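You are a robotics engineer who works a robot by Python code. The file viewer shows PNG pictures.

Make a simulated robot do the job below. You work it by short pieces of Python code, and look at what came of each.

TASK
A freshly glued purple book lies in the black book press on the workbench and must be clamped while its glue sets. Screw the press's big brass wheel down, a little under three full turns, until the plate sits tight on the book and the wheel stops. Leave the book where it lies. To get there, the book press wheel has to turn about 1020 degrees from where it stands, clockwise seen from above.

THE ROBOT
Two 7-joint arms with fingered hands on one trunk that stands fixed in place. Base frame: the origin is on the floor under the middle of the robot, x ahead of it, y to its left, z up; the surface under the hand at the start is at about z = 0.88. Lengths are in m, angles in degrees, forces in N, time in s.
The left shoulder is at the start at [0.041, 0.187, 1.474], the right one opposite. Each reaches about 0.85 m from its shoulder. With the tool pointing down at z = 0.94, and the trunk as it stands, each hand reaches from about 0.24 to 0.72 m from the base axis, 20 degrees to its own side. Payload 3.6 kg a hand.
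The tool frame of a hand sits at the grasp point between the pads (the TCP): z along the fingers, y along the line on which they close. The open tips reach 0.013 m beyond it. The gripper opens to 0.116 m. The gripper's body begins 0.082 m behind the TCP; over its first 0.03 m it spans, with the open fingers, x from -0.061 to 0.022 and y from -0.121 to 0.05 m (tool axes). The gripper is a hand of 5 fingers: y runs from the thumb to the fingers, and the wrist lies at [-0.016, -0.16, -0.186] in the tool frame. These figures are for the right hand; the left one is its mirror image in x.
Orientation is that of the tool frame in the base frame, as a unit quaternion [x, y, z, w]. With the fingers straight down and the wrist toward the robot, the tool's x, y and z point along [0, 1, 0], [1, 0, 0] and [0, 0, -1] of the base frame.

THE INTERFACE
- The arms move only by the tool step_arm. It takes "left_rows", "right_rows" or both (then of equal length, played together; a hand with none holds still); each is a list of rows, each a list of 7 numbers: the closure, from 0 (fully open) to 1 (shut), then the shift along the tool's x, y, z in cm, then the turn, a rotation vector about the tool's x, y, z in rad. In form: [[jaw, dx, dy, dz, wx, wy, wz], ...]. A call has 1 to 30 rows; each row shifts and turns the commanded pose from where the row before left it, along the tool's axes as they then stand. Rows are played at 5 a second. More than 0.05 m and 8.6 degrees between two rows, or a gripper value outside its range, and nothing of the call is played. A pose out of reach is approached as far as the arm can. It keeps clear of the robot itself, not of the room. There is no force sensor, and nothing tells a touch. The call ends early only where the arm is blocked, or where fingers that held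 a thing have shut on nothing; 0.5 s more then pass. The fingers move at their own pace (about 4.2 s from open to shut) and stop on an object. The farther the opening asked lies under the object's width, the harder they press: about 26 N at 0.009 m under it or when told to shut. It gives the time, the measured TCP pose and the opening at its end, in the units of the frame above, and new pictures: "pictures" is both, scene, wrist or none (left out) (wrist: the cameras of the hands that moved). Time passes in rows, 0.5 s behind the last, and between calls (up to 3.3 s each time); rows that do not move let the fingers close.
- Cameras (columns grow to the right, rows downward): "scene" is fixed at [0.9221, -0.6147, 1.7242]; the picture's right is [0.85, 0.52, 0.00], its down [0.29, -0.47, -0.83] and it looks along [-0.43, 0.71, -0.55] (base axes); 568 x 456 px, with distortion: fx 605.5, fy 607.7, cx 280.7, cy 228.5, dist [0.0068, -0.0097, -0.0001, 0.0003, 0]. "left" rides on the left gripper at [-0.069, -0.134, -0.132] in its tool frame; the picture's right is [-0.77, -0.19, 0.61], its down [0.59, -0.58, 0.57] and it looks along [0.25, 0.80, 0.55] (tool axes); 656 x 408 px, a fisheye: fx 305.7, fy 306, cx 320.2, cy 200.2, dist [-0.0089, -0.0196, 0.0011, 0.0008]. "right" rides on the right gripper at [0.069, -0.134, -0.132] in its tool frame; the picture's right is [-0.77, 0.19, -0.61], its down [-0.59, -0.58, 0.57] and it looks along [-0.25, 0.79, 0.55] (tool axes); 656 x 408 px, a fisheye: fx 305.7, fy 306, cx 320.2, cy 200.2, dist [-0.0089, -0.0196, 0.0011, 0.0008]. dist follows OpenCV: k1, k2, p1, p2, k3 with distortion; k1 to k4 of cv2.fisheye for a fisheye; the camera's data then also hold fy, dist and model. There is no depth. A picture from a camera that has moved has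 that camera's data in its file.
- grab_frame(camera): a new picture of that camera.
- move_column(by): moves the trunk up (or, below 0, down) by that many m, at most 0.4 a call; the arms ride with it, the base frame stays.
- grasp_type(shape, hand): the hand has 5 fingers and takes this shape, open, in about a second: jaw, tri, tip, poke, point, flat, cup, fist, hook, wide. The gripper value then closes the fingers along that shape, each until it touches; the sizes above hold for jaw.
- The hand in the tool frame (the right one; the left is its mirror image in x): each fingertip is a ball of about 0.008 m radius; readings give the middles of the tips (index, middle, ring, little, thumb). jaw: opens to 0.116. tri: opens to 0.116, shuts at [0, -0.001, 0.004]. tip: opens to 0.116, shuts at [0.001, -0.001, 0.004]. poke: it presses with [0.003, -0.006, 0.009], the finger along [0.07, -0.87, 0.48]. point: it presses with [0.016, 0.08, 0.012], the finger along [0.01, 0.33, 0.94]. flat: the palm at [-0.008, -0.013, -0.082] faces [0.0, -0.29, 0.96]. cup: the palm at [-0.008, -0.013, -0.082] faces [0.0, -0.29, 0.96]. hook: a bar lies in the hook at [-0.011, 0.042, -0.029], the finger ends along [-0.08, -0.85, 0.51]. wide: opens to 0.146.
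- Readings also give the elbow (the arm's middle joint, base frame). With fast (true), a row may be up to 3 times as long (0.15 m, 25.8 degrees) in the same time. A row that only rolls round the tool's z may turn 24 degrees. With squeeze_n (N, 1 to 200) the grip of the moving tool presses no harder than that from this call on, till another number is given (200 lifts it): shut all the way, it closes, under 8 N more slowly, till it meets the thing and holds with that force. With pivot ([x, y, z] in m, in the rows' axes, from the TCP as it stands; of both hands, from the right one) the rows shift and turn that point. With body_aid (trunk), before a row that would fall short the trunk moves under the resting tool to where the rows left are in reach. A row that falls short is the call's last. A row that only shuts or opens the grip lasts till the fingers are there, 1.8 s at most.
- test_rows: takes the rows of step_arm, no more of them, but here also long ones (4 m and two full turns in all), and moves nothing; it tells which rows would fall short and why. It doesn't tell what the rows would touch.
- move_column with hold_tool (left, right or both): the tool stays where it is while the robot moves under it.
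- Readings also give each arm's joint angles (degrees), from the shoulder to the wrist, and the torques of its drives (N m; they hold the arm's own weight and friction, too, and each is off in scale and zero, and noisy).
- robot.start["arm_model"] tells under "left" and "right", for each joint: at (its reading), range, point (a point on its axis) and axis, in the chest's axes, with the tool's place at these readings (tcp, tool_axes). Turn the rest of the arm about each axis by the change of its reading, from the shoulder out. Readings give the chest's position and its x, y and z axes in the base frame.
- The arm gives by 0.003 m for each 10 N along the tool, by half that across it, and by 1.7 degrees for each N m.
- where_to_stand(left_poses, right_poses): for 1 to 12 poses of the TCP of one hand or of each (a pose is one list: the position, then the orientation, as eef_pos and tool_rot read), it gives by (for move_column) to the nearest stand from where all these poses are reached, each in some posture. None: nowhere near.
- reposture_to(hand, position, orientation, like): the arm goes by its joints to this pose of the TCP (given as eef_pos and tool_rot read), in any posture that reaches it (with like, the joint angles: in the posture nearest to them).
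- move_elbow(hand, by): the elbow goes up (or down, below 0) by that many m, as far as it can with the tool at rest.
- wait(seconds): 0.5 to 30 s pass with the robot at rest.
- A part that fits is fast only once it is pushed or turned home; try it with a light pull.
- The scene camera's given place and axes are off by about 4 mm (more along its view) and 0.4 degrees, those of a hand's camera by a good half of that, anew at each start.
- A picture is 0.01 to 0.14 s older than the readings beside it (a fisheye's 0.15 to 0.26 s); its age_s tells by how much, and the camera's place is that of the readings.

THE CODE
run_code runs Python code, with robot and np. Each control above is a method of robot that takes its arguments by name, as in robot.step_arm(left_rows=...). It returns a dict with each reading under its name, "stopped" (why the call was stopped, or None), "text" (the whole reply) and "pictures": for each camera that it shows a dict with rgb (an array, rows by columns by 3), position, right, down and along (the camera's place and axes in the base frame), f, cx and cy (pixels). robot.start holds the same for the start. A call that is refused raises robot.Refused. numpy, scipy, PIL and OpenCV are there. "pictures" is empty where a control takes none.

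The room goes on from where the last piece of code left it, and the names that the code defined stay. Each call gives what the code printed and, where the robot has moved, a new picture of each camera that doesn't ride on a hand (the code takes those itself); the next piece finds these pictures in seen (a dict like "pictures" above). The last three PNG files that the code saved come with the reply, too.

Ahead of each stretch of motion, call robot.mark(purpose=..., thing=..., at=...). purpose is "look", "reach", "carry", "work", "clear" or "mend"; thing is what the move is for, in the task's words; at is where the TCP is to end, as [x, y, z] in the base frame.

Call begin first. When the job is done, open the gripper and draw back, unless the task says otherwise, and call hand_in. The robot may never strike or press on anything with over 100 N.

Request:
begin()

```text
The code runs in /workdir/runs/start0.
time_s: 0.0
left_eef_pos: [0.5206, 0.0773, 1.4159]
left_tool_rot: [0.707, 0.707, 0.0, 0.0]
left_gripper_width: 0.116
left_shape: jaw
left_fingertips: [[-0.0086, 0.0659, 0.0049], [0.0106, 0.0661, 0.0053], [0.0276, 0.0655, 0.0007], [0.0435, 0.0662, -0.02], [-0.0001, -0.0668, 0.0041]]
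left_joint angles: [87.3, 58.8, -55.7, 118.7, 60.5, -91.8, 75.2]
left_joint torques: [20.35, 5.28, 6.13, -2.5, -1.27, 0.37, 0.38]
left_elbow: [0.2887, 0.366, 1.5315]
right_eef_pos: [0.4878, -0.346, 1.3209]
right_tool_rot: [0.707, 0.707, 0.0, 0.0]
right_gripper_width: 0.116
right_shape: jaw
right_fingertips: [[0.008, 0.0658, 0.0048], [-0.0102, 0.0659, 0.0049], [-0.0278, 0.066, -0.0002], [-0.0425, 0.0655, -0.0203], [-0.0001, -0.0672, 0.0043]]
right_joint angles: [19.2, 98.8, -14.3, 120.6, 68.0, -50.7, 45.5]
right_joint torques: [5.63, 10.54, 7.39, -1.69, -0.62, 0.83, 0.02]
right_elbow: [0.0711, -0.4969, 1.5063]
trunk travel left (down, up): [-0.648, 0.115]
chest position: [0.0009, 0.001, 1.4559]
chest axes: [[1.0, 0.0004, -0.0034], [-0.0004, 1.0, 0.0001], [0.0034, -0.0001, 1.0]]
at 0 s; pictures: scene
```

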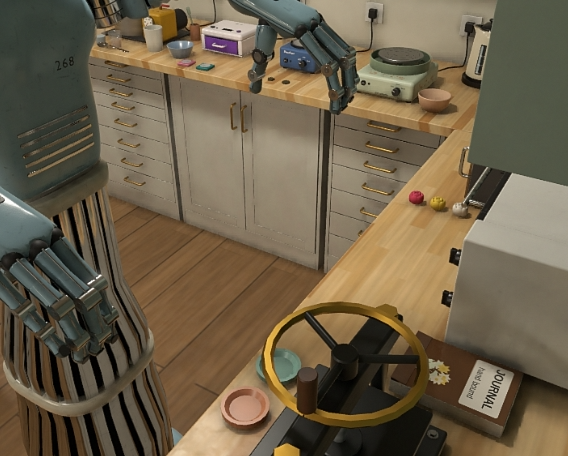

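```python
from PIL import Image
import cv2, json
print(robot.start.keys())
print(robot.start['arm_model'])
P0={}
for c in ['scene','left','right']:
    r=robot.grab_frame(camera=c)
    p=r['pictures'][c]; P0[c]=p
    print(c,{k:v for k,v in p.items() if k!='rgb'})
    Image.fromarray(p['rgb']).resize((p['rgb'].shape[1]*2,p['rgb'].shape[0]*2),Image.LANCZOS).save(c+'.png')
```

```text
dict_keys(['stopped', 'text', 'time_s', 'left_eef_pos', 'left_tool_rot', 'left_gripper_width', 'left_shape', 'left_fingertips', 'left_joint angles', 'left_joint torques', 'left_elbow', 'right_eef_pos', 'right_tool_rot', 'right_gripper_width', 'right_shape', 'right_fingertips', 'right_joint angles', 'right_joint torques', 'right_elbow', 'trunk travel left (down, up)', 'chest position', 'chest axes', 'pictures', 'arm_model'])
{'left': {'at': [87.35, 58.85, -55.73, 118.69, 60.49, -91.8, 75.21], 'range': [[-66.0, 170.0], [-23.0, 147.0], [-147.0, 147.0], [2.0, 144.0], [-164.0, 164.0], [-115.0, 115.0], [-172.0, 172.0]], 'point': [[0.0198, 0.1247, 0.0], [0.0399, 0.1871, 0.0184], [0.1098, 0.2475, 0.0337], [0.2895, 0.3666, 0.079], [0.3301, 0.2836, 0.1073], [0.3587, 0.0943, 0.1488], [0.3997, 0.0943, 0.1121]], 'axis': [[0.0, -0.9554, -0.2954], [0.0462, -0.2951, 0.9543], [-0.7463, -0.6453, -0.1634], [0.3357, -0.1529, -0.9295], [-0.146, 0.9664, -0.2117], [-0.6444, -0.2553, -0.7208], [-0.7456, 0.0008, 0.6664]], 'slides': [False, False, False, False, False, False, False], 'tcp': [0.5195, 0.0779, -0.037], 'tool_axes': [[0.0007, 1.0, -0.0005], [1.0, -0.0007, 0.0037], [0.0037, -0.0005, -1.0]]}, 'right': {'at': [19.2, 98.77, -14.27, 120.57, 67.99, -50.73, 45.54], 'range': [[-66.0, 170.0], [-23.0, 147.0], [-147.0, 147.0], [2.0, 144.0], [-164.0, 164.0], [-115.0, 115.0], [-172.0, 172.0]], 'point': [[0.0198, -0.1244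, 0.0001], [0.0264, -0.1921, 0.0011], [0.031, -0.2844, 0.0162], [0.0705, -0.498, 0.0533], [0.1632, -0.4708, 0.0568], [0.3262, -0.3624, 0.0533], [0.3672, -0.3623, 0.0166]], 'axis': [[0.0, -0.9553, 0.2956], [-0.9444, -0.0972, -0.3142], [0.0481, -0.9859, 0.1604], [-0.0826, 0.1561, 0.9843], [0.8326, 0.5536, -0.0179], [0.4768, -0.6999, 0.5317], [0.7452, 0.0011, -0.6668]], 'slides': [False, False, False, False, False, False, False], 'tcp': [0.4869, -0.3459, -0.1325], 'tool_axes': [[-0.0013, 1.0, 0.0002], [1.0, 0.0013, 0.0031], [0.0031, 0.0002, -1.0]]}}
scene {'position': array([ 0.9221, -0.6147,  1.7242]), 'right': array([0.8547, 0.5191, 0.    ]), 'down': array([ 0.2879, -0.474 , -0.8322]), 'along': array([-0.432 ,  0.7112, -0.5545]), 'f': 605.5, 'cx': 280.7, 'cy': 228.5, 'fy': 607.7, 'dist': array([ 0.0068, -0.0097, -0.0001,  0.0003,  0.    ]), 'model': 'radial', 'age_s': 0.056}
left {'position': array([0.3868, 0.0091, 1.5492]), 'right': array([-0.1869, -0.7695, -0.6107]), 'down': array([-0.5758,  0.5895, -0.5665]), 'along': array([ 0.796 ,  0.2457, -0.5532]), 'f': 305.7, 'cx': 320.2, 'cy': 200.2, 'fy': 306.0, 'dist': array([-0.0089, -0.0196,  0.0011,  0.0008]), 'model': 'fisheye', 'age_s': 0.197}
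right {'position': array([ 0.3528, -0.2761,  1.4529]), 'right': array([ 0.1889, -0.7689,  0.6108]), 'down': array([-0.5765, -0.5905, -0.565 ]), 'along': array([ 0.795 , -0.2454, -0.5548]), 'f': 305.7, 'cx': 320.2, 'cy': 200.2, 'fy': 306.0, 'dist': array([-0.0089, -0.0196,  0.0011,  0.0008]), 'model': 'fisheye', 'age_s': 0.184}
at 0 s; pictures: scene.png, left.png, right.png
```

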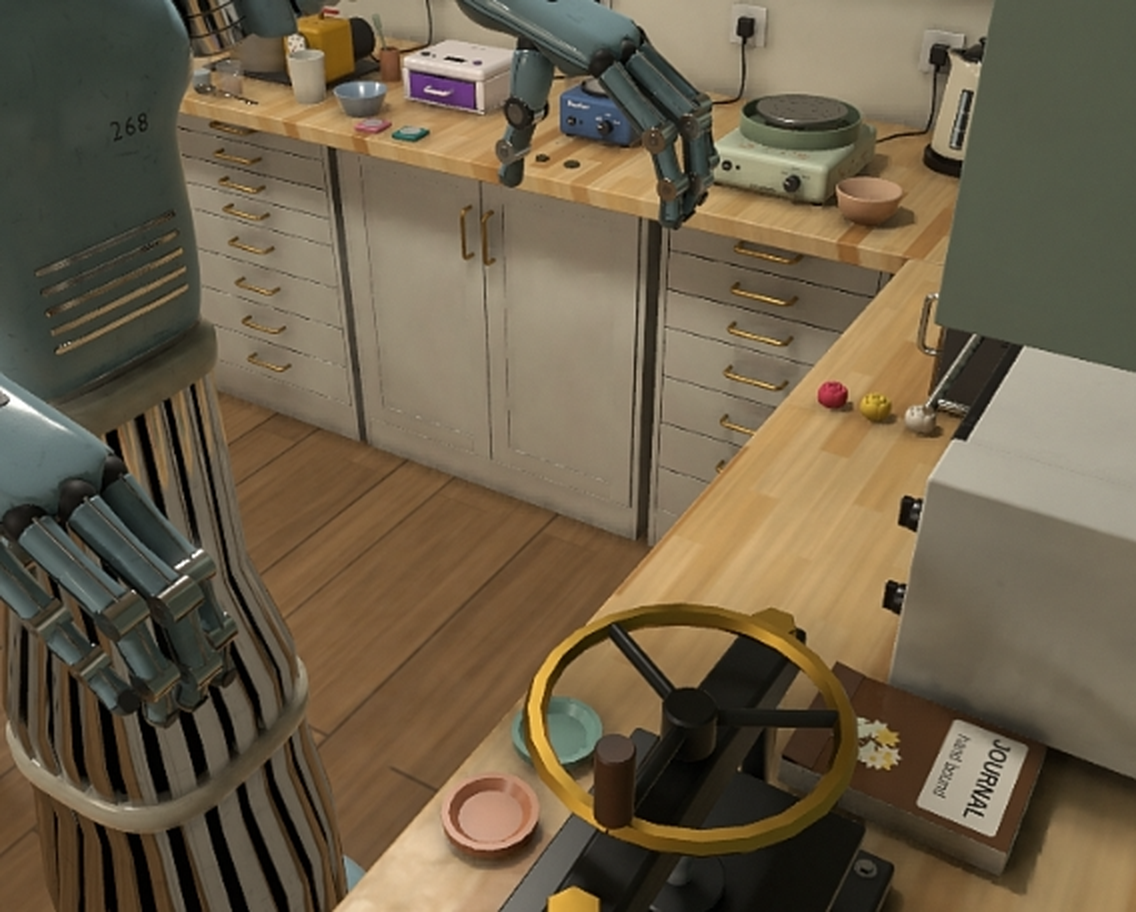

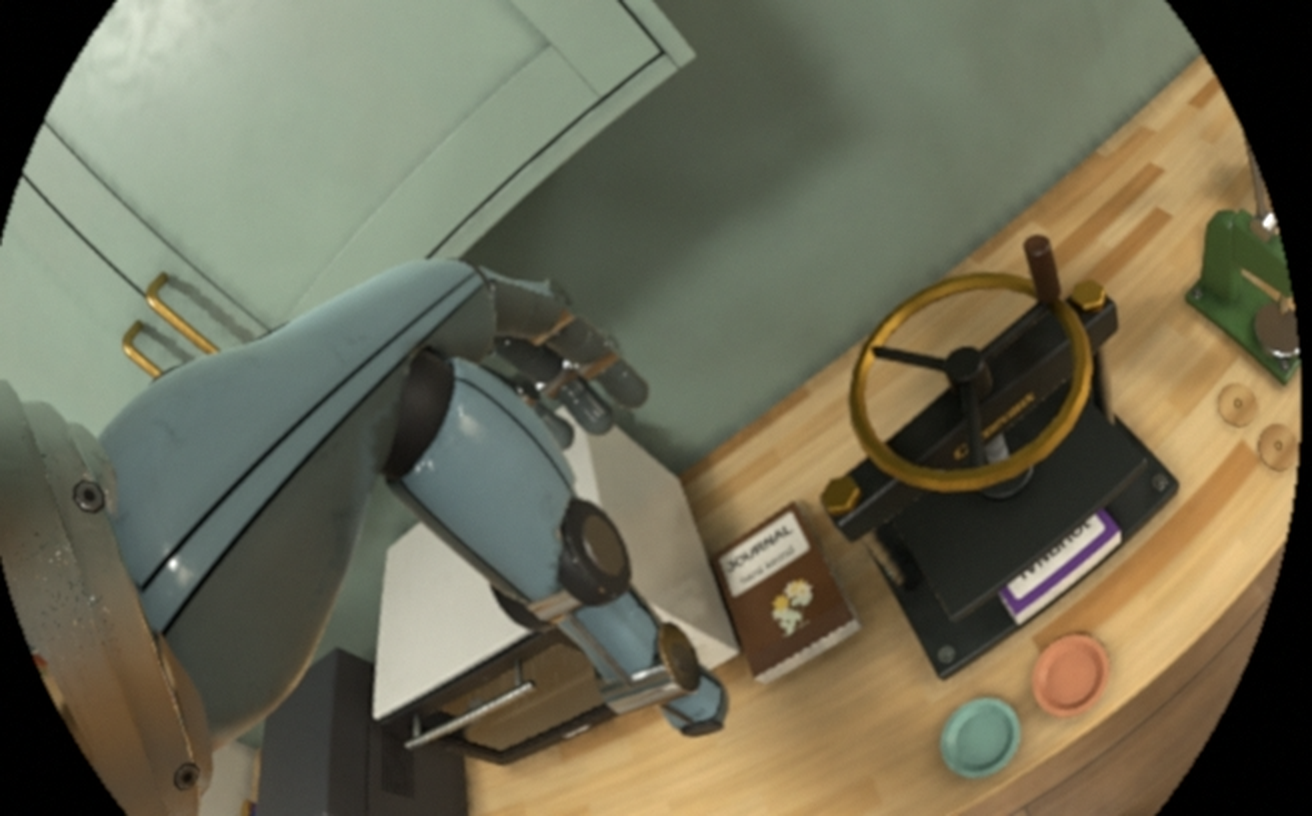

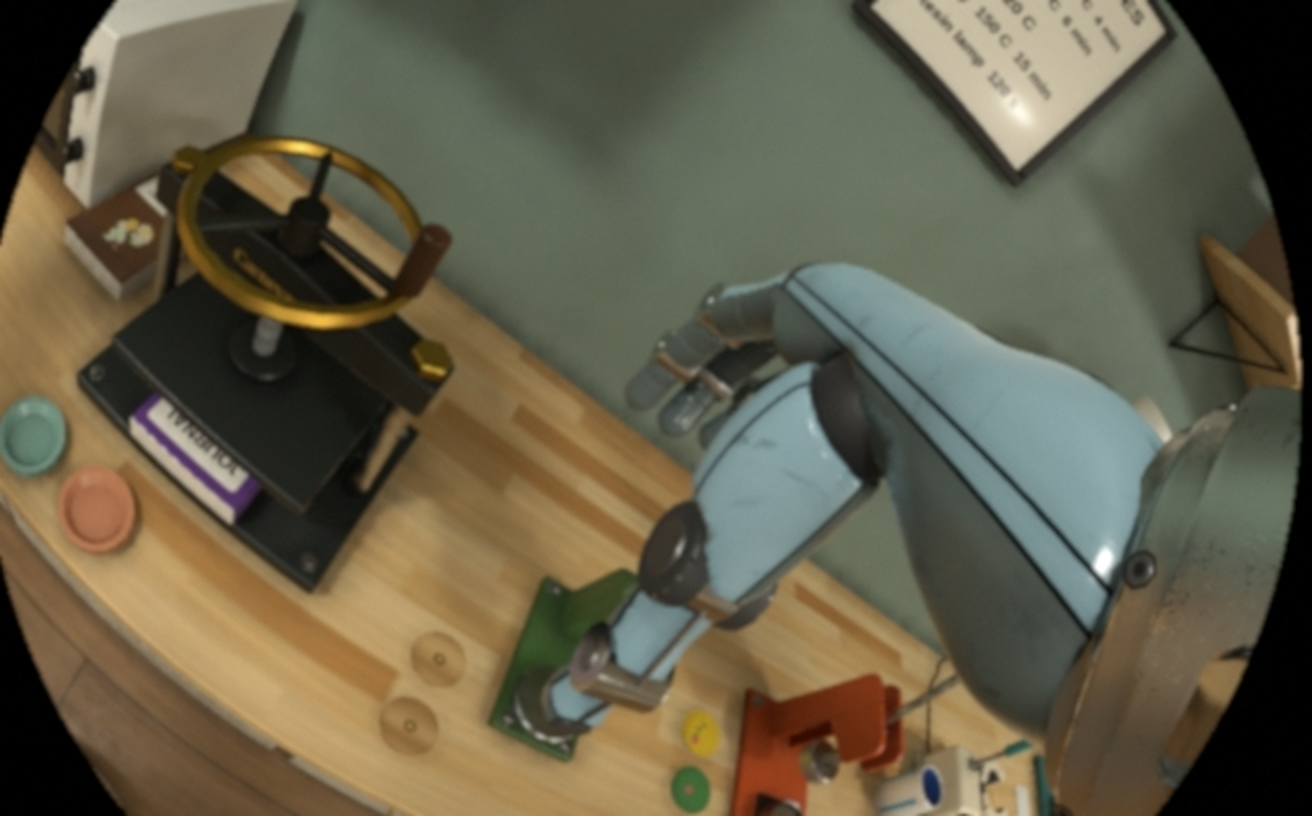

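```python
from scipy.spatial.transform import Rotation as Rot
from scipy.optimize import least_squares
def Kof(p): return np.array([[p['f'],0,p['cx']],[0,p['fy'],p['cy']],[0,0,1.]])
def Rof(p):
    M=np.array([p['right'],p['down'],p['along']]).T
    u,s,vt=np.linalg.svd(M); return u@vt
def ray(p,uv):
    pts=np.array(uv,float).reshape(1,1,2)
    if p['model']=='fisheye': n=cv2.fisheye.undistortPoints(pts,Kof(p),np.array(p['dist']).reshape(4,1))
    else: n=cv2.undistortPoints(pts,Kof(p),np.array(p['dist']))
    d=Rof(p)@np.array([n[0,0,0],n[0,0,1],1.]); return np.array(p['position']),d/np.linalg.norm(d)
def proj(p,X):
    X=np.array(X,float).reshape(-1,3)
    Xc=(X-p['position'])@Rof(p)
    if p['model']=='fisheye':
        r=np.hypot(Xc[:,0],Xc[:,1]); th=np.arctan2(r,Xc[:,2]); k=p['dist']
        td=th*(1+k[0]*th**2+k[1]*th**4+k[2]*th**6+k[3]*th**8)
        return np.c_[p['f']*td*Xc[:,0]/r+p['cx'],p['fy']*td*Xc[:,1]/r+p['cy']]
    uv,_=cv2.projectPoints(Xc,np.zeros(3),np.zeros(3),Kof(p),np.array(p['dist'])); return uv.reshape(-1,2)
def tri(obs):
    A=np.zeros((3,3));b=np.zeros(3)
    for p,uv in obs:
        o,d=ray(p,uv);M=np.eye(3)-np.outer(d,d);A+=M;b+=M@o
    X=np.linalg.solve(A,b)
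    return X,[np.round(proj(p,X)[0]-uv,1) for p,uv in obs]
def onz(p,uv,z):
    o,d=ray(p,uv); return o+d*(z-o[2])/d[2]
def crop(p,box,s,name,grid=10,pts=None):
    x0,y0,x1,y1=box
    im=cv2.resize(p['rgb'][y0:y1,x0:x1],None,fx=s,fy=s,interpolation=cv2.INTER_CUBIC).copy()
    im=(255*(im/255.)**0.7).astype(np.uint8)
    if grid:
      for x in range((x0//grid+1)*grid,x1,grid):
        X=int((x-x0+.5)*s); cv2.line(im,(X,0),(X,8),(0,255,255),1)
        if x%(2*grid)==0: cv2.putText(im,str(x),(X-12,20),0,.4,(0,255,255),1)
      for y in range((y0//grid+1)*grid,y1,grid):
        Y=int((y-y0+.5)*s); cv2.line(im,(0,Y),(8,Y),(0,255,255),1)
        if y%(2*grid)==0: cv2.putText(im,str(y),(10,Y+4),0,.4,(0,255,255),1)
    if pts is not None:
        for u,v in pts: cv2.circle(im,(int(round((u-x0+.5)*s)),int(round((v-y0+.5)*s))),2,(0,255,0),-1)
    Image.fromarray(im).save(name)
crop(P0['scene'],(240,280,460,456),5,'a.png')
crop(P0['left'],(400,100,600,350),5,'b.png')
crop(P0['right'],(30,50,250,300),5,'c.png')
```

```text
at 0 s; pictures: a.png, b.png, c.png
```

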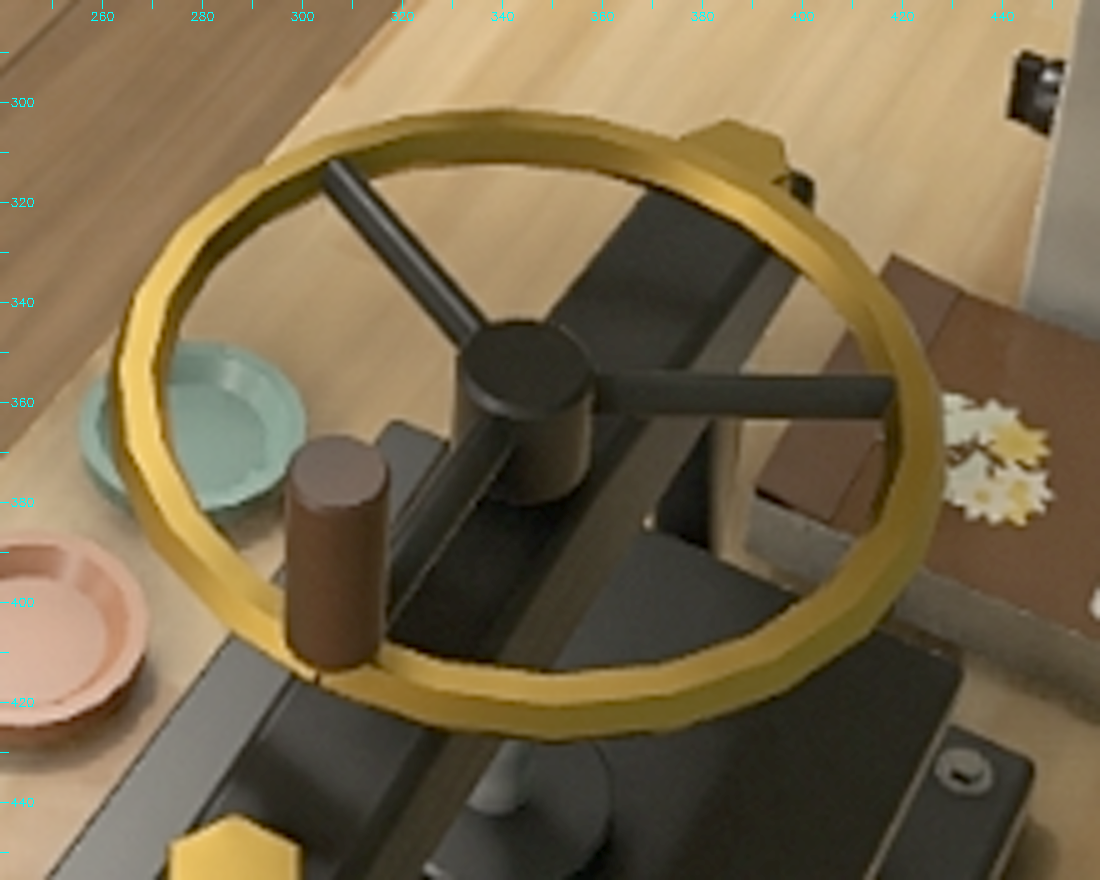

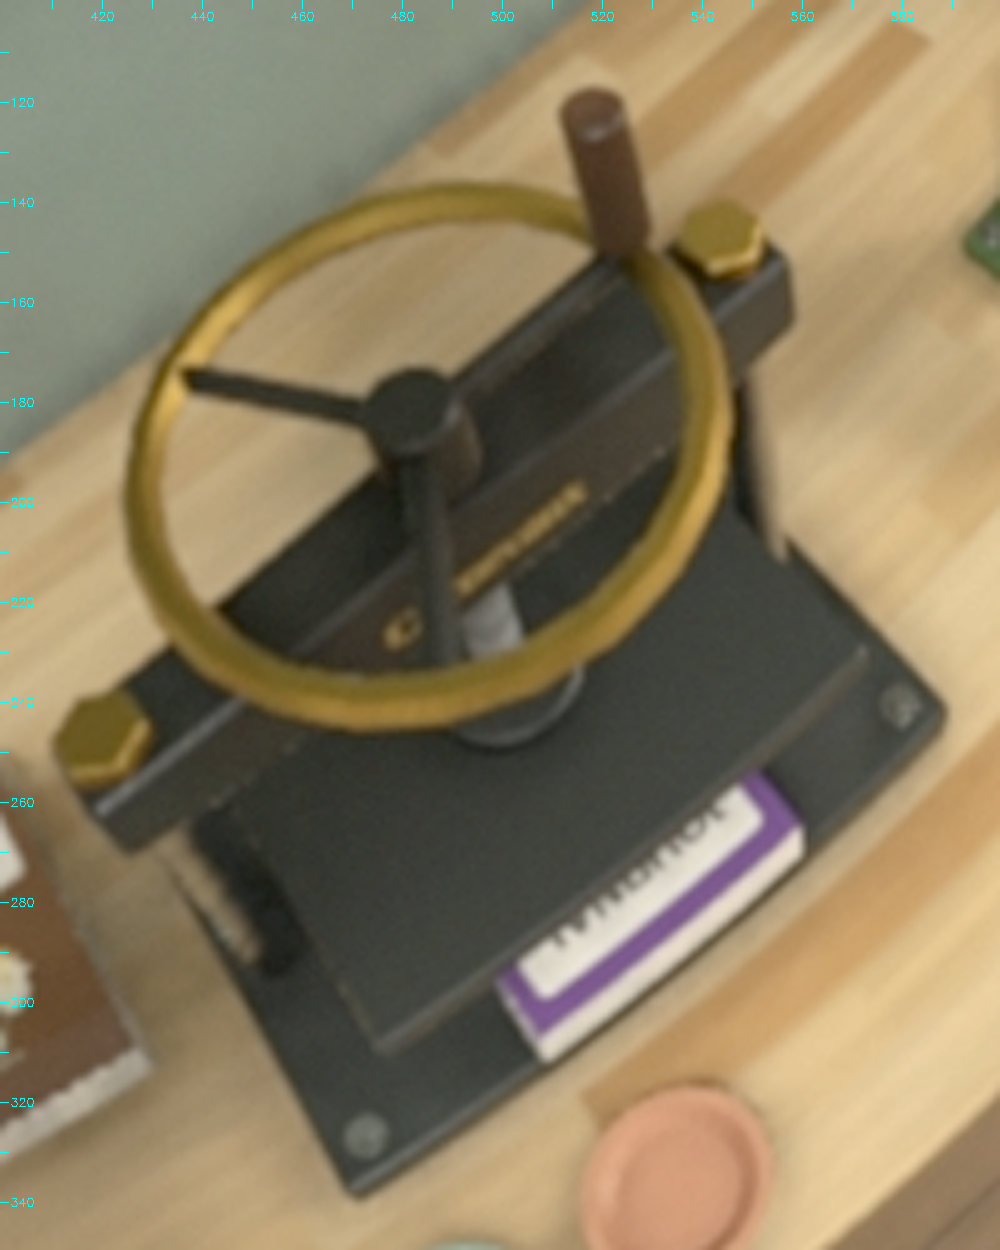

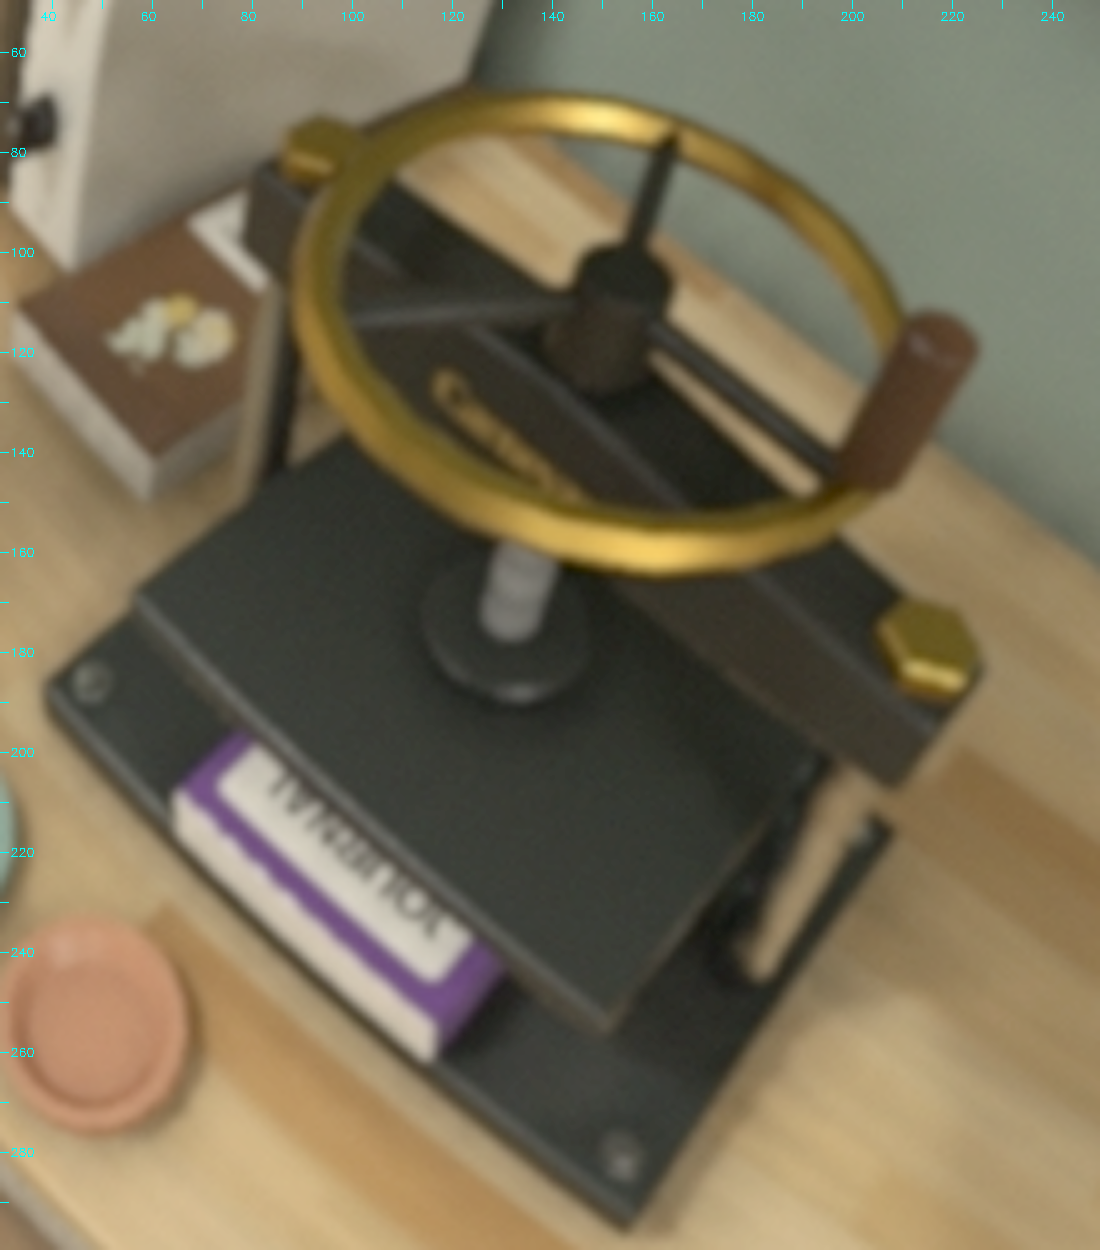

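```python
def A(x,y): return np.array([240+x/5-.5,280+y/5-.5])
def B(x,y): return np.array([400+x/5-.5,100+y/5-.5])
def C(x,y): return np.array([30+x/5-.5,50+y/5-.5])
S,L,R=P0['scene'],P0['left'],P0['right']
np.set_printoptions(precision=4,suppress=True,linewidth=160)
print('hub',tri([(S,A(524,368)),(L,B(411,408)),(R,C(622,282))]))
print('knobtop',tri([(S,A(338,471)),(L,B(592,113)),(R,C(940,341))]))
print('knobbase',tri([(S,A(334,635)),(L,B(622,238)),(R,C(869,466))]))
print('boltR',tri([(S,A(234,860)),(L,B(722,233)),(R,C(928,640))]))
print('boltL',tri([(S,A(732,155)),(L,B(102,733)),(R,C(322,141))]))
print('plate FL',tri([(L,B(383,1043)),(R,C(137,598))]))
print('plate FR',tri([(L,B(864,650)),(R,C(606,1018))]))
print('base FL',tri([(L,B(357,1190)),(R,C(47,690))]))
print('base FR',tri([(L,B(945,710)),(R,C(627,1222))]))
print('book FL',tri([(L,B(537,1038)),(R,C(175,790))]))
print('book FR',tri([(L,B(801,824)),(R,C(442,1040))]))
print('pink',tri([(S,np.array([245,406])),(L,np.array([535.5,337])),(R,np.array([48,254]))]))
# rim
rs=[A(140,390),A(190,255),A(330,160),A(510,135),A(700,180),A(840,285),A(915,430),A(870,590),A(720,680),A(550,705),A(220,580)]
rl=[B(145,500),B(200,340),B(330,235),B(470,200),B(690,330),B(705,450),B(630,600),B(500,690),B(380,712),B(230,660)]
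rr=[C(318,300),C(370,170),C(560,112),C(760,185),C(860,280),C(660,545),C(520,520),C(380,425)]
def res(x):
    cx,cy,z,r=x; o=[]
    for p,l in ((S,rs),(L,rl),(R,rr)):
        for uv in l:
            X=onz(p,uv,z); o.append(np.hypot(X[0]-cx,X[1]-cy)-r)
    return o
s=least_squares(res,[.68,-.1,1.1,.1]); print(s.x,np.round(s.fun*1000,1))
```

```text
hub (array([ 0.7031, -0.0983,  1.1639]), [array([-0.1,  0.1]), array([0.6, 2.1]), array([ 1.9, -1.4])])
knobtop (array([ 0.7028, -0.1981,  1.2175]), [array([-0.4,  0.5]), array([0.7, 1.9]), array([ 1.7, -1.8])])
knobbase (array([ 0.7036, -0.1976,  1.1639]), [array([0.1, 0.2]), array([0.5, 0.7]), array([ 0.6, -0.7])])
boltR (array([ 0.701 , -0.2416,  1.1293]), [array([-1.4,  1.1]), array([0.4, 2. ]), array([ 1.5, -2.3])])
boltL (array([0.7027, 0.0471, 1.1267]), [array([ 0.2, -0.4]), array([0.4, 1.3]), array([ 1.1, -0.4])])
plate FL (array([0.609 , 0.0251, 0.9776]), [array([0.3, 0.8]), array([ 0.7, -0.6])])
plate FR (array([ 0.6058, -0.2215,  0.9847]), [array([0.4, 1. ]), array([ 0.9, -0.9])])
base FL (array([0.5861, 0.0673, 0.9022]), [array([0.2, 0.7]), array([ 0.6, -0.5])])
base FR (array([ 0.5842, -0.2636,  0.9045]), [array([0.7, 1.8]), array([ 1.6, -1.6])])
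book FL (array([ 0.5844, -0.0278,  0.9372]), [array([0.5, 1.5]), array([ 1.2, -1.1])])
book FR (array([ 0.5868, -0.1706,  0.9273]), [array([0.6, 1.5]), array([ 1.3, -1.3])])
pink (array([ 0.5047, -0.0485,  0.8904]), [array([-0.7,  0.1]), array([-0.2,  0.8]), array([ 0.7, -0.6])])
[ 0.703  -0.0985  1.1551  0.1001] [-2.4 -0.9  0.3  0.  -1.  -2.8 -0.6  0.7 -2.  -2.7 -1.7  1.5  5.6  6.6  5.7 -0.  -1.1 -1.3  0.2  0.5 -1.   1.3 -0.1 -0.3 -5.4 -5.1  1.1  3.2  1.9]
at 0 s; pictures: none, as the robot has not moved
```

```python
CEN=np.array([0.703,-0.0983]); RAD=0.0997
R0=Rot.from_matrix(np.array([[0,1,0],[1,0,0],[0,0,-1.]]).T)
def ori(yaw,tx,ty=0):
    return Rot.from_euler('z',yaw,degrees=True)*R0*Rot.from_euler('y',ty,degrees=True)*Rot.from_euler('x',-tx,degrees=True)
print(ori(0,15).as_matrix(), ori(0,15).apply([-0.016,-0.16,-0.186]), ori(0,0,15).apply([-0.016,-0.16,-0.186]))
def rows_from(p,Rr,way):
    rows=[]
    for g,p2,R2 in way:
        d=Rr.inv().apply(np.array(p2)-p)*100; w=(Rr.inv()*R2).as_rotvec()
        rows.append([float(g)]+[float(v) for v in d]+[float(v) for v in w]); p=np.array(p2);Rr=R2
    return rows
def knob(a,z): # a = clockwise degrees turned
    t=np.radians(-90-a); return np.array([CEN[0]+RAD*np.cos(t),CEN[1]+RAD*np.sin(t),z])
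p0=np.array(robot.start['right_eef_pos']); Rs=Rot.from_quat(robot.start['right_tool_rot'])
for yaw,tx,ty in [(5,0,0),(5,5,0),(5,10,0),(5,15,0),(15,15,0),(0,10,15),(5,20,0)]:
    Rg=ori(yaw,tx,ty)
    way=[(0,knob(0,1.26),Rg),(0,knob(0,1.19),Rg)]+[(0,knob(a,1.19),Rg) for a in range(20,361,20)]
    r=robot.test_rows(right_rows=rows_from(p0,Rs,way))
    print(yaw,tx,ty,r['text'])
    print('  ',robot.where_to_stand(right_poses=[list(knob(a,1.18))+list(Rg.as_quat()) for a in range(0,360,45)])['text'])
```

```text
[[ 0.      0.9659  0.2588]
 [ 1.      0.      0.    ]
 [ 0.      0.2588 -0.9659]] [-0.2027 -0.016   0.1383] [-0.16   -0.0636  0.1755]
5 0 0 right hand would fall short: row 14, 15, 16 (row 14: the arm is stretched; short by 0.008 m and 0.0 degrees; another posture of the arm reaches the last pose; with body_aid the robot looks for a place from which the rows are in reach)
right fingertips at the last pose, as now bent (base frame): [[0.768, -0.183, 1.185], [0.769, -0.202, 1.185], [0.771, -0.22, 1.19], [0.772, -0.236, 1.21], [0.636, -0.204, 1.186]]
   by: None
5 5 0 every row is in reach
right fingertips at the last pose, as now bent (base frame): [[0.768, -0.183, 1.191], [0.769, -0.202, 1.191], [0.771, -0.22, 1.196], [0.77, -0.236, 1.216], [0.636, -0.204, 1.18]]
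   by: None
5 10 0 every row is in reach
right fingertips at the last pose, as now bent (base frame): [[0.767, -0.183, 1.197], [0.769, -0.202, 1.197], [0.77, -0.22, 1.202], [0.768, -0.236, 1.221], [0.637, -0.204, 1.175]]
   by: None
5 15 0 every row is in reach
right fingertips at the last pose, as now bent (base frame): [[0.767, -0.183, 1.202], [0.768, -0.202, 1.202], [0.769, -0.22, 1.207], [0.765, -0.236, 1.227], [0.639, -0.203, 1.169]]
   by: -0.2
15 15 0 every row is in reach
right fingertips at the last pose, as now bent (base frame): [[0.763, -0.172, 1.202], [0.768, -0.19, 1.202], [0.771, -0.208, 1.207], [0.771, -0.225, 1.227], [0.641, -0.214, 1.169]]
   by: None
0 10 15 every row is in reach
right fingertips at the last pose, as now bent (base frame): [[0.768, -0.191, 1.199], [0.769, -0.209, 1.194], [0.768, -0.228, 1.194], [0.764, -0.248, 1.209], [0.637, -0.194, 1.175]]
   by: None
5 20 0 every row is in reach
right fingertips at the last pose, as now bent (base frame): [[0.765, -0.183, 1.208], [0.767, -0.202, 1.208], [0.767, -0.22, 1.213], [0.762, -0.237, 1.232], [0.641, -0.203, 1.164]]
   by: -0.2
at 0 s; pictures: scene
```

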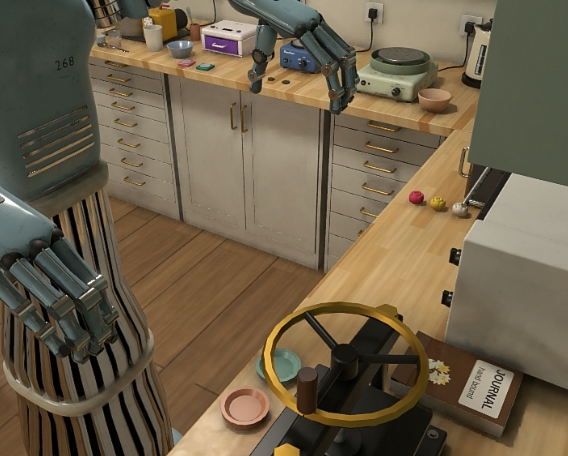

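```python
AM=robot.start['arm_model']['right']
def fk(q,chest=None,full=False):
    chest=chest or robot.start
    T=np.eye(4); pts=[];axs=[]
    for i in range(7):
        a=np.array(AM['axis'][i]);a/=np.linalg.norm(a);p=np.array(AM['point'][i])
        pts.append(T[:3,:3]@p+T[:3,3]);axs.append(T[:3,:3]@a)
        Rm=Rot.from_rotvec(a*np.radians(q[i]-AM['at'][i])).as_matrix()
        Ti=np.eye(4);Ti[:3,:3]=Rm;Ti[:3,3]=p-Rm@p;T=T@Ti
    Cm=np.array(chest['chest axes']).T;cp=np.array(chest['chest position'])
    p=Cm@(T[:3,:3]@np.array(AM['tcp'])+T[:3,3])+cp; Rm=Cm@T[:3,:3]@np.array(AM['tool_axes']).T
    if full: return p,Rm,np.array(pts)@Cm.T+cp,np.array(axs)@Cm.T
    return p,Rm
print(fk(AM['at'],full=True))
def ik(p,Rr,q0):
    lo=np.array(AM['range'])[:,0];hi=np.array(AM['range'])[:,1]
    def f(q):
        pp,Rm=fk(q); return np.r_[(pp-p)*1000,(Rot.from_matrix(Rm)*Rr.inv()).as_rotvec()*300,(q-q0)*0.01]
    s=least_squares(f,np.clip(q0,lo+.1,hi-.1),bounds=(lo,hi)); return s.x,np.linalg.norm(s.fun[:6])
for yaw,tx,ty in [(5,8,0),(5,10,0),(0,12,0),(5,12,0),(5,15,0),(-5,10,15),(-10,8,25),(5,20,0)]:
    Rg=ori(yaw,tx,ty)
    for z in (1.19,1.155):
        way=[(0,knob(0,1.26),Rg),(0,knob(0,z),Rg)]+[(0,knob(a,z),Rg) for a in range(20,261,20)]+[(0,knob(263,z)+np.array([.01*k,0,0]),Rg) for k in range(0,9)]
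        r=robot.test_rows(right_rows=rows_from(p0,Rs,way))
        q,e=ik(knob(263,z),Rg,np.array([60,40,-30,50,60,-20,20.]))
        print(yaw,tx,ty,z,r['text'].split(';')[0],np.round(q),round(e,1))
```

```text
(array([ 0.4875, -0.3447,  1.3217]), array([[-0.0017,  1.    , -0.0003],
       [ 1.    ,  0.0017,  0.0003],
       [ 0.0003, -0.0003, -1.    ]]), array([[ 0.0208, -0.1234,  1.4559],
       [ 0.0274, -0.1911,  1.4569],
       [ 0.0321, -0.2834,  1.472 ],
       [ 0.0718, -0.497 ,  1.5089],
       [ 0.1645, -0.4697,  1.5121],
       [ 0.3274, -0.3613,  1.5081],
       [ 0.3683, -0.3612,  1.4712]]), array([[ 0.0014, -0.9553,  0.2955],
       [-0.9454, -0.0975, -0.311 ],
       [ 0.049 , -0.9859,  0.1601],
       [-0.0793,  0.156 ,  0.9846],
       [ 0.8323,  0.5539, -0.0207],
       [ 0.4789, -0.6998,  0.53  ],
       [ 0.743 ,  0.0015, -0.6694]]))
5 8 0 1.19 right hand would fall short: row 18, 19, 20, 21, 22, 23, 24 (row 18: the arm is stretched [ 71.  18. -46.  29.  36. -33.  28.] 0.0
5 8 0 1.155 right hand would fall short: row 17, 18, 19, 20, 21, 22, 23, 24 (row 17: the arm is stretched [ 74.  11. -46.  12.  45. -23.  18.] 0.1
5 10 0 1.19 right hand would fall short: row 18, 19, 20, 21, 22, 23, 24 (row 18: the arm is stretched [ 69.  19. -45.  34.  31. -33.  32.] 0.0
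5 10 0 1.155 right hand would fall short: row 17, 18, 19, 20, 21, 22, 23, 24 (row 17: the arm is stretched [ 70.  14. -46.  23.  33. -26.  29.] 0.0
0 12 0 1.19 right hand would fall short: row 18, 19, 20, 21, 22, 23, 24 (row 18: the arm is stretched [ 68.  18. -44.  37.  18. -36.  45.] 0.0
0 12 0 1.155 right hand would fall short: row 18, 19, 20, 21, 22, 23, 24 (row 18: the arm is stretched [ 67.  14. -45.  28.  17. -30.  46.] 0.0
5 12 0 1.19 right hand would fall short: row 19, 20, 21, 22, 23, 24 (row 19: the arm is stretched [ 67.  19. -44.  37.  26. -33.  35.] 0.0
5 12 0 1.155 right hand would fall short: row 18, 19, 20, 21, 22, 23, 24 (row 18: the arm is stretched [ 67.  16. -44.  28.  26. -26.  34.] 0.0
5 15 0 1.19 right hand would fall short: row 19, 20, 21, 22, 23, 24 (row 19: the arm is stretched [ 64.  19. -40.  41.  19. -32.  38.] 0.0
5 15 0 1.155 right hand would fall short: row 18, 19, 20, 21, 22, 23, 24 (row 18: the arm is stretched [ 63.  16. -39.  33.  16. -25.  38.] 0.0
-5 10 15 1.19 right hand would fall short: row 19, 20, 21, 22, 23, 24 (row 19: the arm is stretched [ 65.  19. -38.  38.  24. -34.  50.] 0.0
-5 10 15 1.155 right hand would fall short: row 18, 19, 20, 21, 22, 23, 24 (row 18: the arm is stretched [ 65.  15. -38.  29.  23. -27.  49.] 0.0
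-10 8 25 1.19 right hand would fall short: row 19, 20, 21, 22, 23, 24 (row 19: the arm is stretched [ 63.  19. -33.  39.  24. -34.  56.] 0.0
-10 8 25 1.155 right hand would fall short: row 18, 19, 20, 21, 22, 23, 24 (row 18: the arm is stretched [ 63.  15. -33.  30.  24. -27.  54.] 0.0
5 20 0 1.19 right hand would fall short: row 20, 21, 22, 23, 24 (row 20: the arm is stretched [ 59.  18. -33.  45.   7. -29.  40.] 0.0
5 20 0 1.155 right hand would fall short: row 19, 20, 21, 22, 23, 24 (row 19: the arm is stretched [ 58.  14. -29.  37.   2. -23.  40.] 0.0
at 0 s; pictures: scene
```

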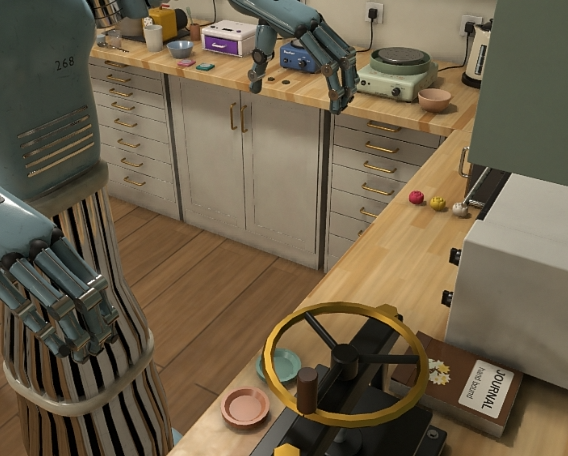

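```python
print('cabinet corner',tri([(S,np.array([468.5,162])),(L,np.array([347,28]))]))
RG=ori(5,12)
cmd={'p':p0.copy(),'R':Rs,'g':0.0}
LOG=[]
def play(way,pictures='both',**kw):
    rows=rows_from(cmd['p'],cmd['R'],way)
    r=robot.step_arm(right_rows=rows,pictures=pictures,**kw)
    cmd.update(g=way[-1][0],p=np.array(way[-1][1]),R=way[-1][2])
    LOG.append((dict(cmd),r))
    e=np.array(r['right_eef_pos'])-cmd['p']; er=(Rot.from_quat(r['right_tool_rot'])*cmd['R'].inv()).as_rotvec(degrees=True)
    print('t',r['time_s'],'stopped',r['stopped'],'pos',r['right_eef_pos'],'err mm',np.round(e*1000,1),'rot err',np.round(er,1),'w',r['right_gripper_width'])
    print(' q',r['right_joint angles'],'tau',r['right_joint torques'],'elbow',r['right_elbow'],'chest',r['chest position'])
    print(' tips',r['right_fingertips'])
    return r
def line(p2,R2,g2,n,ease=True):
    way=[];w=(cmd['R'].inv()*R2).as_rotvec()
    for i in range(1,n+1):
        s=i/n
        if ease: s=0.5*s+0.5*(3*s*s-2*s**3)
        way.append((cmd['g']+(g2-cmd['g'])*i/n,cmd['p']+(np.array(p2)-cmd['p'])*s,cmd['R']*Rot.from_rotvec(w*s)))
    return way
pre=knob(0,1.252)+np.array([-0.005,0,0])
way=line(pre,RG,0.45,12)
print(robot.test_rows(right_rows=rows_from(cmd['p'],cmd['R'],way))['text'])
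robot.mark(purpose='reach',thing='crank knob of the book press wheel',at=[float(v) for v in knob(0,1.19)])
r=play(way)
P1=r['pictures']
Image.fromarray(P1['right']['rgb']).resize((1312,816),Image.LANCZOS).save('right.png')
P1['left']=robot.grab_frame(camera='left')['pictures']['left']
Image.fromarray(P1['left']['rgb']).resize((1312,816),Image.LANCZOS).save('left.png')
```

```text
cabinet corner (array([ 0.8058, -0.0681,  1.4535]), [array([ 1.9, -3. ]), array([2.3, 0.9])])
every row is in reach
right fingertips at the last pose, as now bent (base frame): [[0.762, -0.183, 1.261], [0.764, -0.202, 1.261], [0.764, -0.22, 1.266], [0.762, -0.236, 1.285], [0.633, -0.203, 1.234]]
t 2.9 stopped None pos [0.6977, -0.1968, 1.251] err mm [-0.3  1.2 -1. ] rot err [-0.  -0.   0.1] w 0.0638
 q [49.7, 48.5, -37.5, 87.4, 31.6, -51.9, 40.6] tau [10.97, 7.08, 7.4, 4.72, -0.74, 1.12, 0.13] elbow [0.2575, -0.3746, 1.3498] chest [0.0009, 0.0011, 1.4559]
 tips [[0.009, 0.0394, 0.0048], [-0.0105, 0.0406, 0.0039], [-0.0275, 0.0417, -0.0009], [-0.0429, 0.0433, -0.0167], [0.0002, -0.0415, 0.0051]]
at 3 s; pictures: scene, right.png, left.png
```

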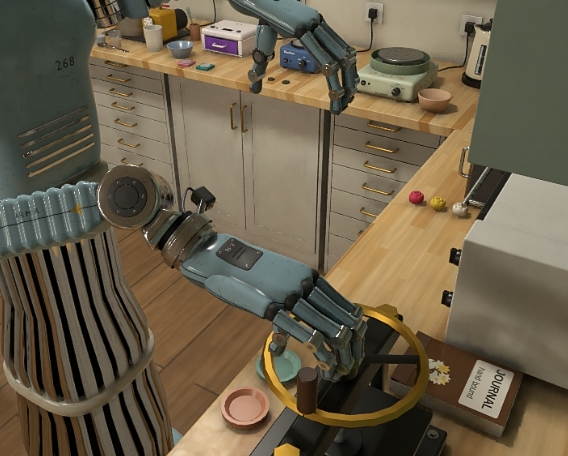

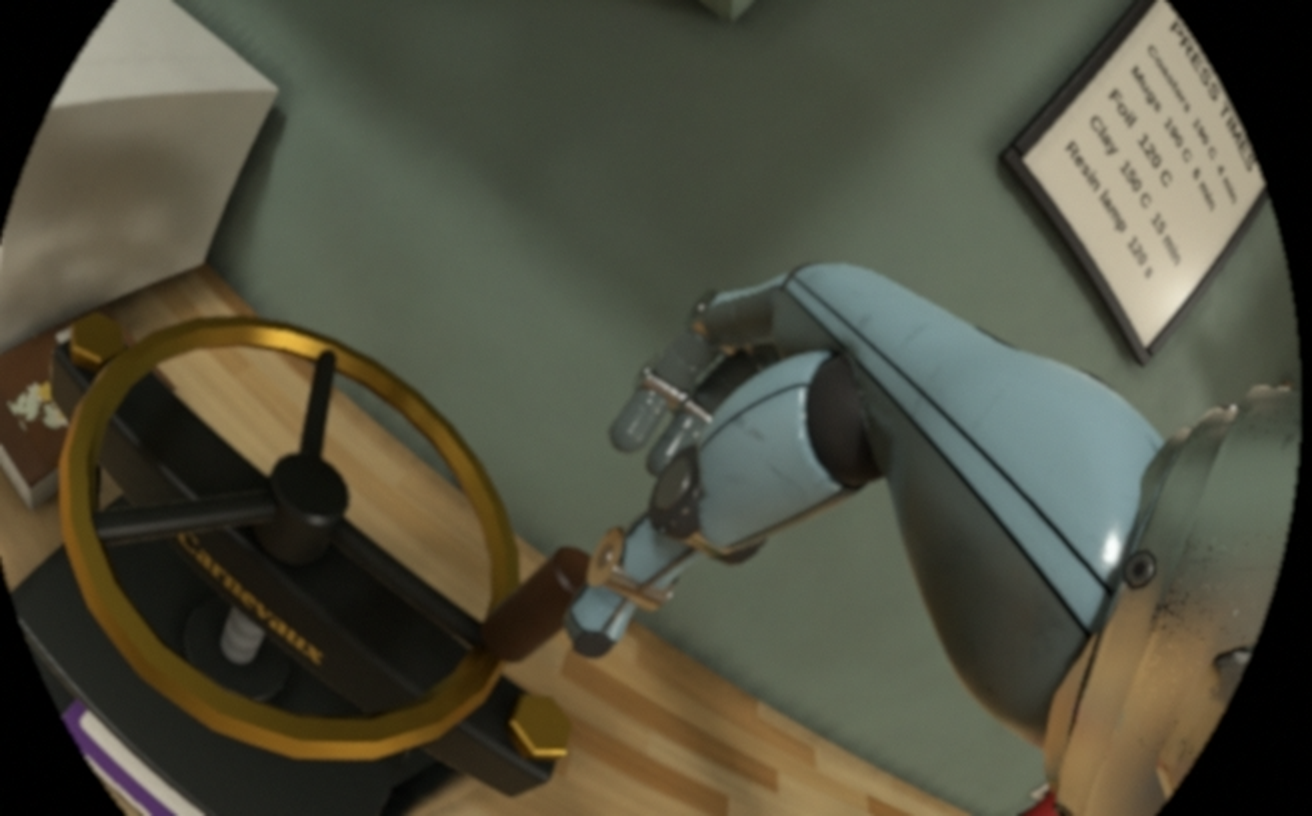

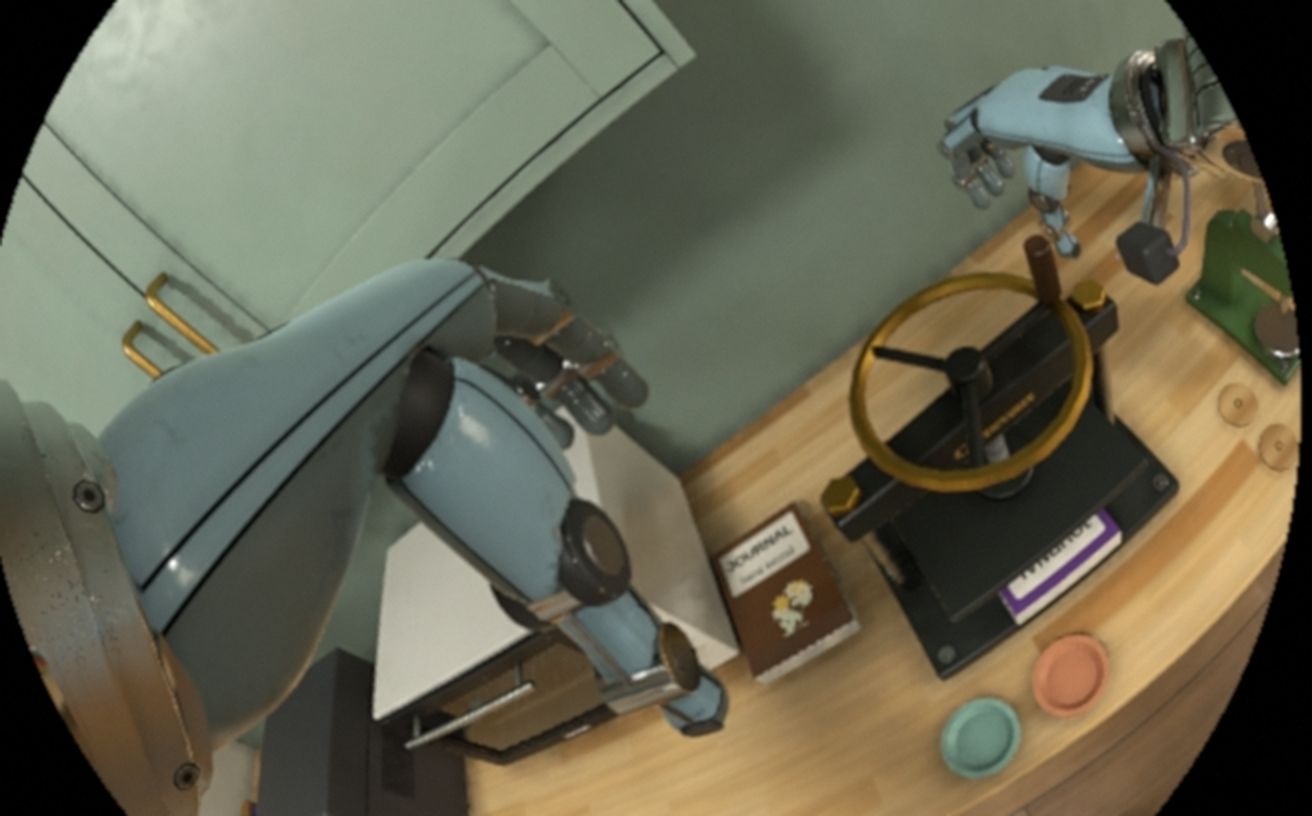

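```python
def tipsW(r):
    return Rot.from_quat(r['right_tool_rot']).apply(np.array(r['right_fingertips']))+np.array(r['right_eef_pos'])
P1['right']=robot.grab_frame(camera='right')['pictures']['right']
R1=P1['right']
pts=np.vstack([tipsW(r),[[0.7031,-0.0983,1.1639],[0.7028,-0.1981,1.2175],[0.7028,-0.1981,1.164],[0.701,-0.2416,1.1293],[0.7027,0.0471,1.1267]]])
crop(R1,(20,140,360,408),4,'a.png',pts=proj(R1,pts))
crop(P1['left'],(440,50,600,200),6,'b.png',pts=proj(P1['left'],pts))
crop(P1['scene'],(240,280,460,456),5,'c.png',pts=proj(P1['scene'],pts))
```

```text
at 3 s; pictures: a.png, b.png, c.png
```

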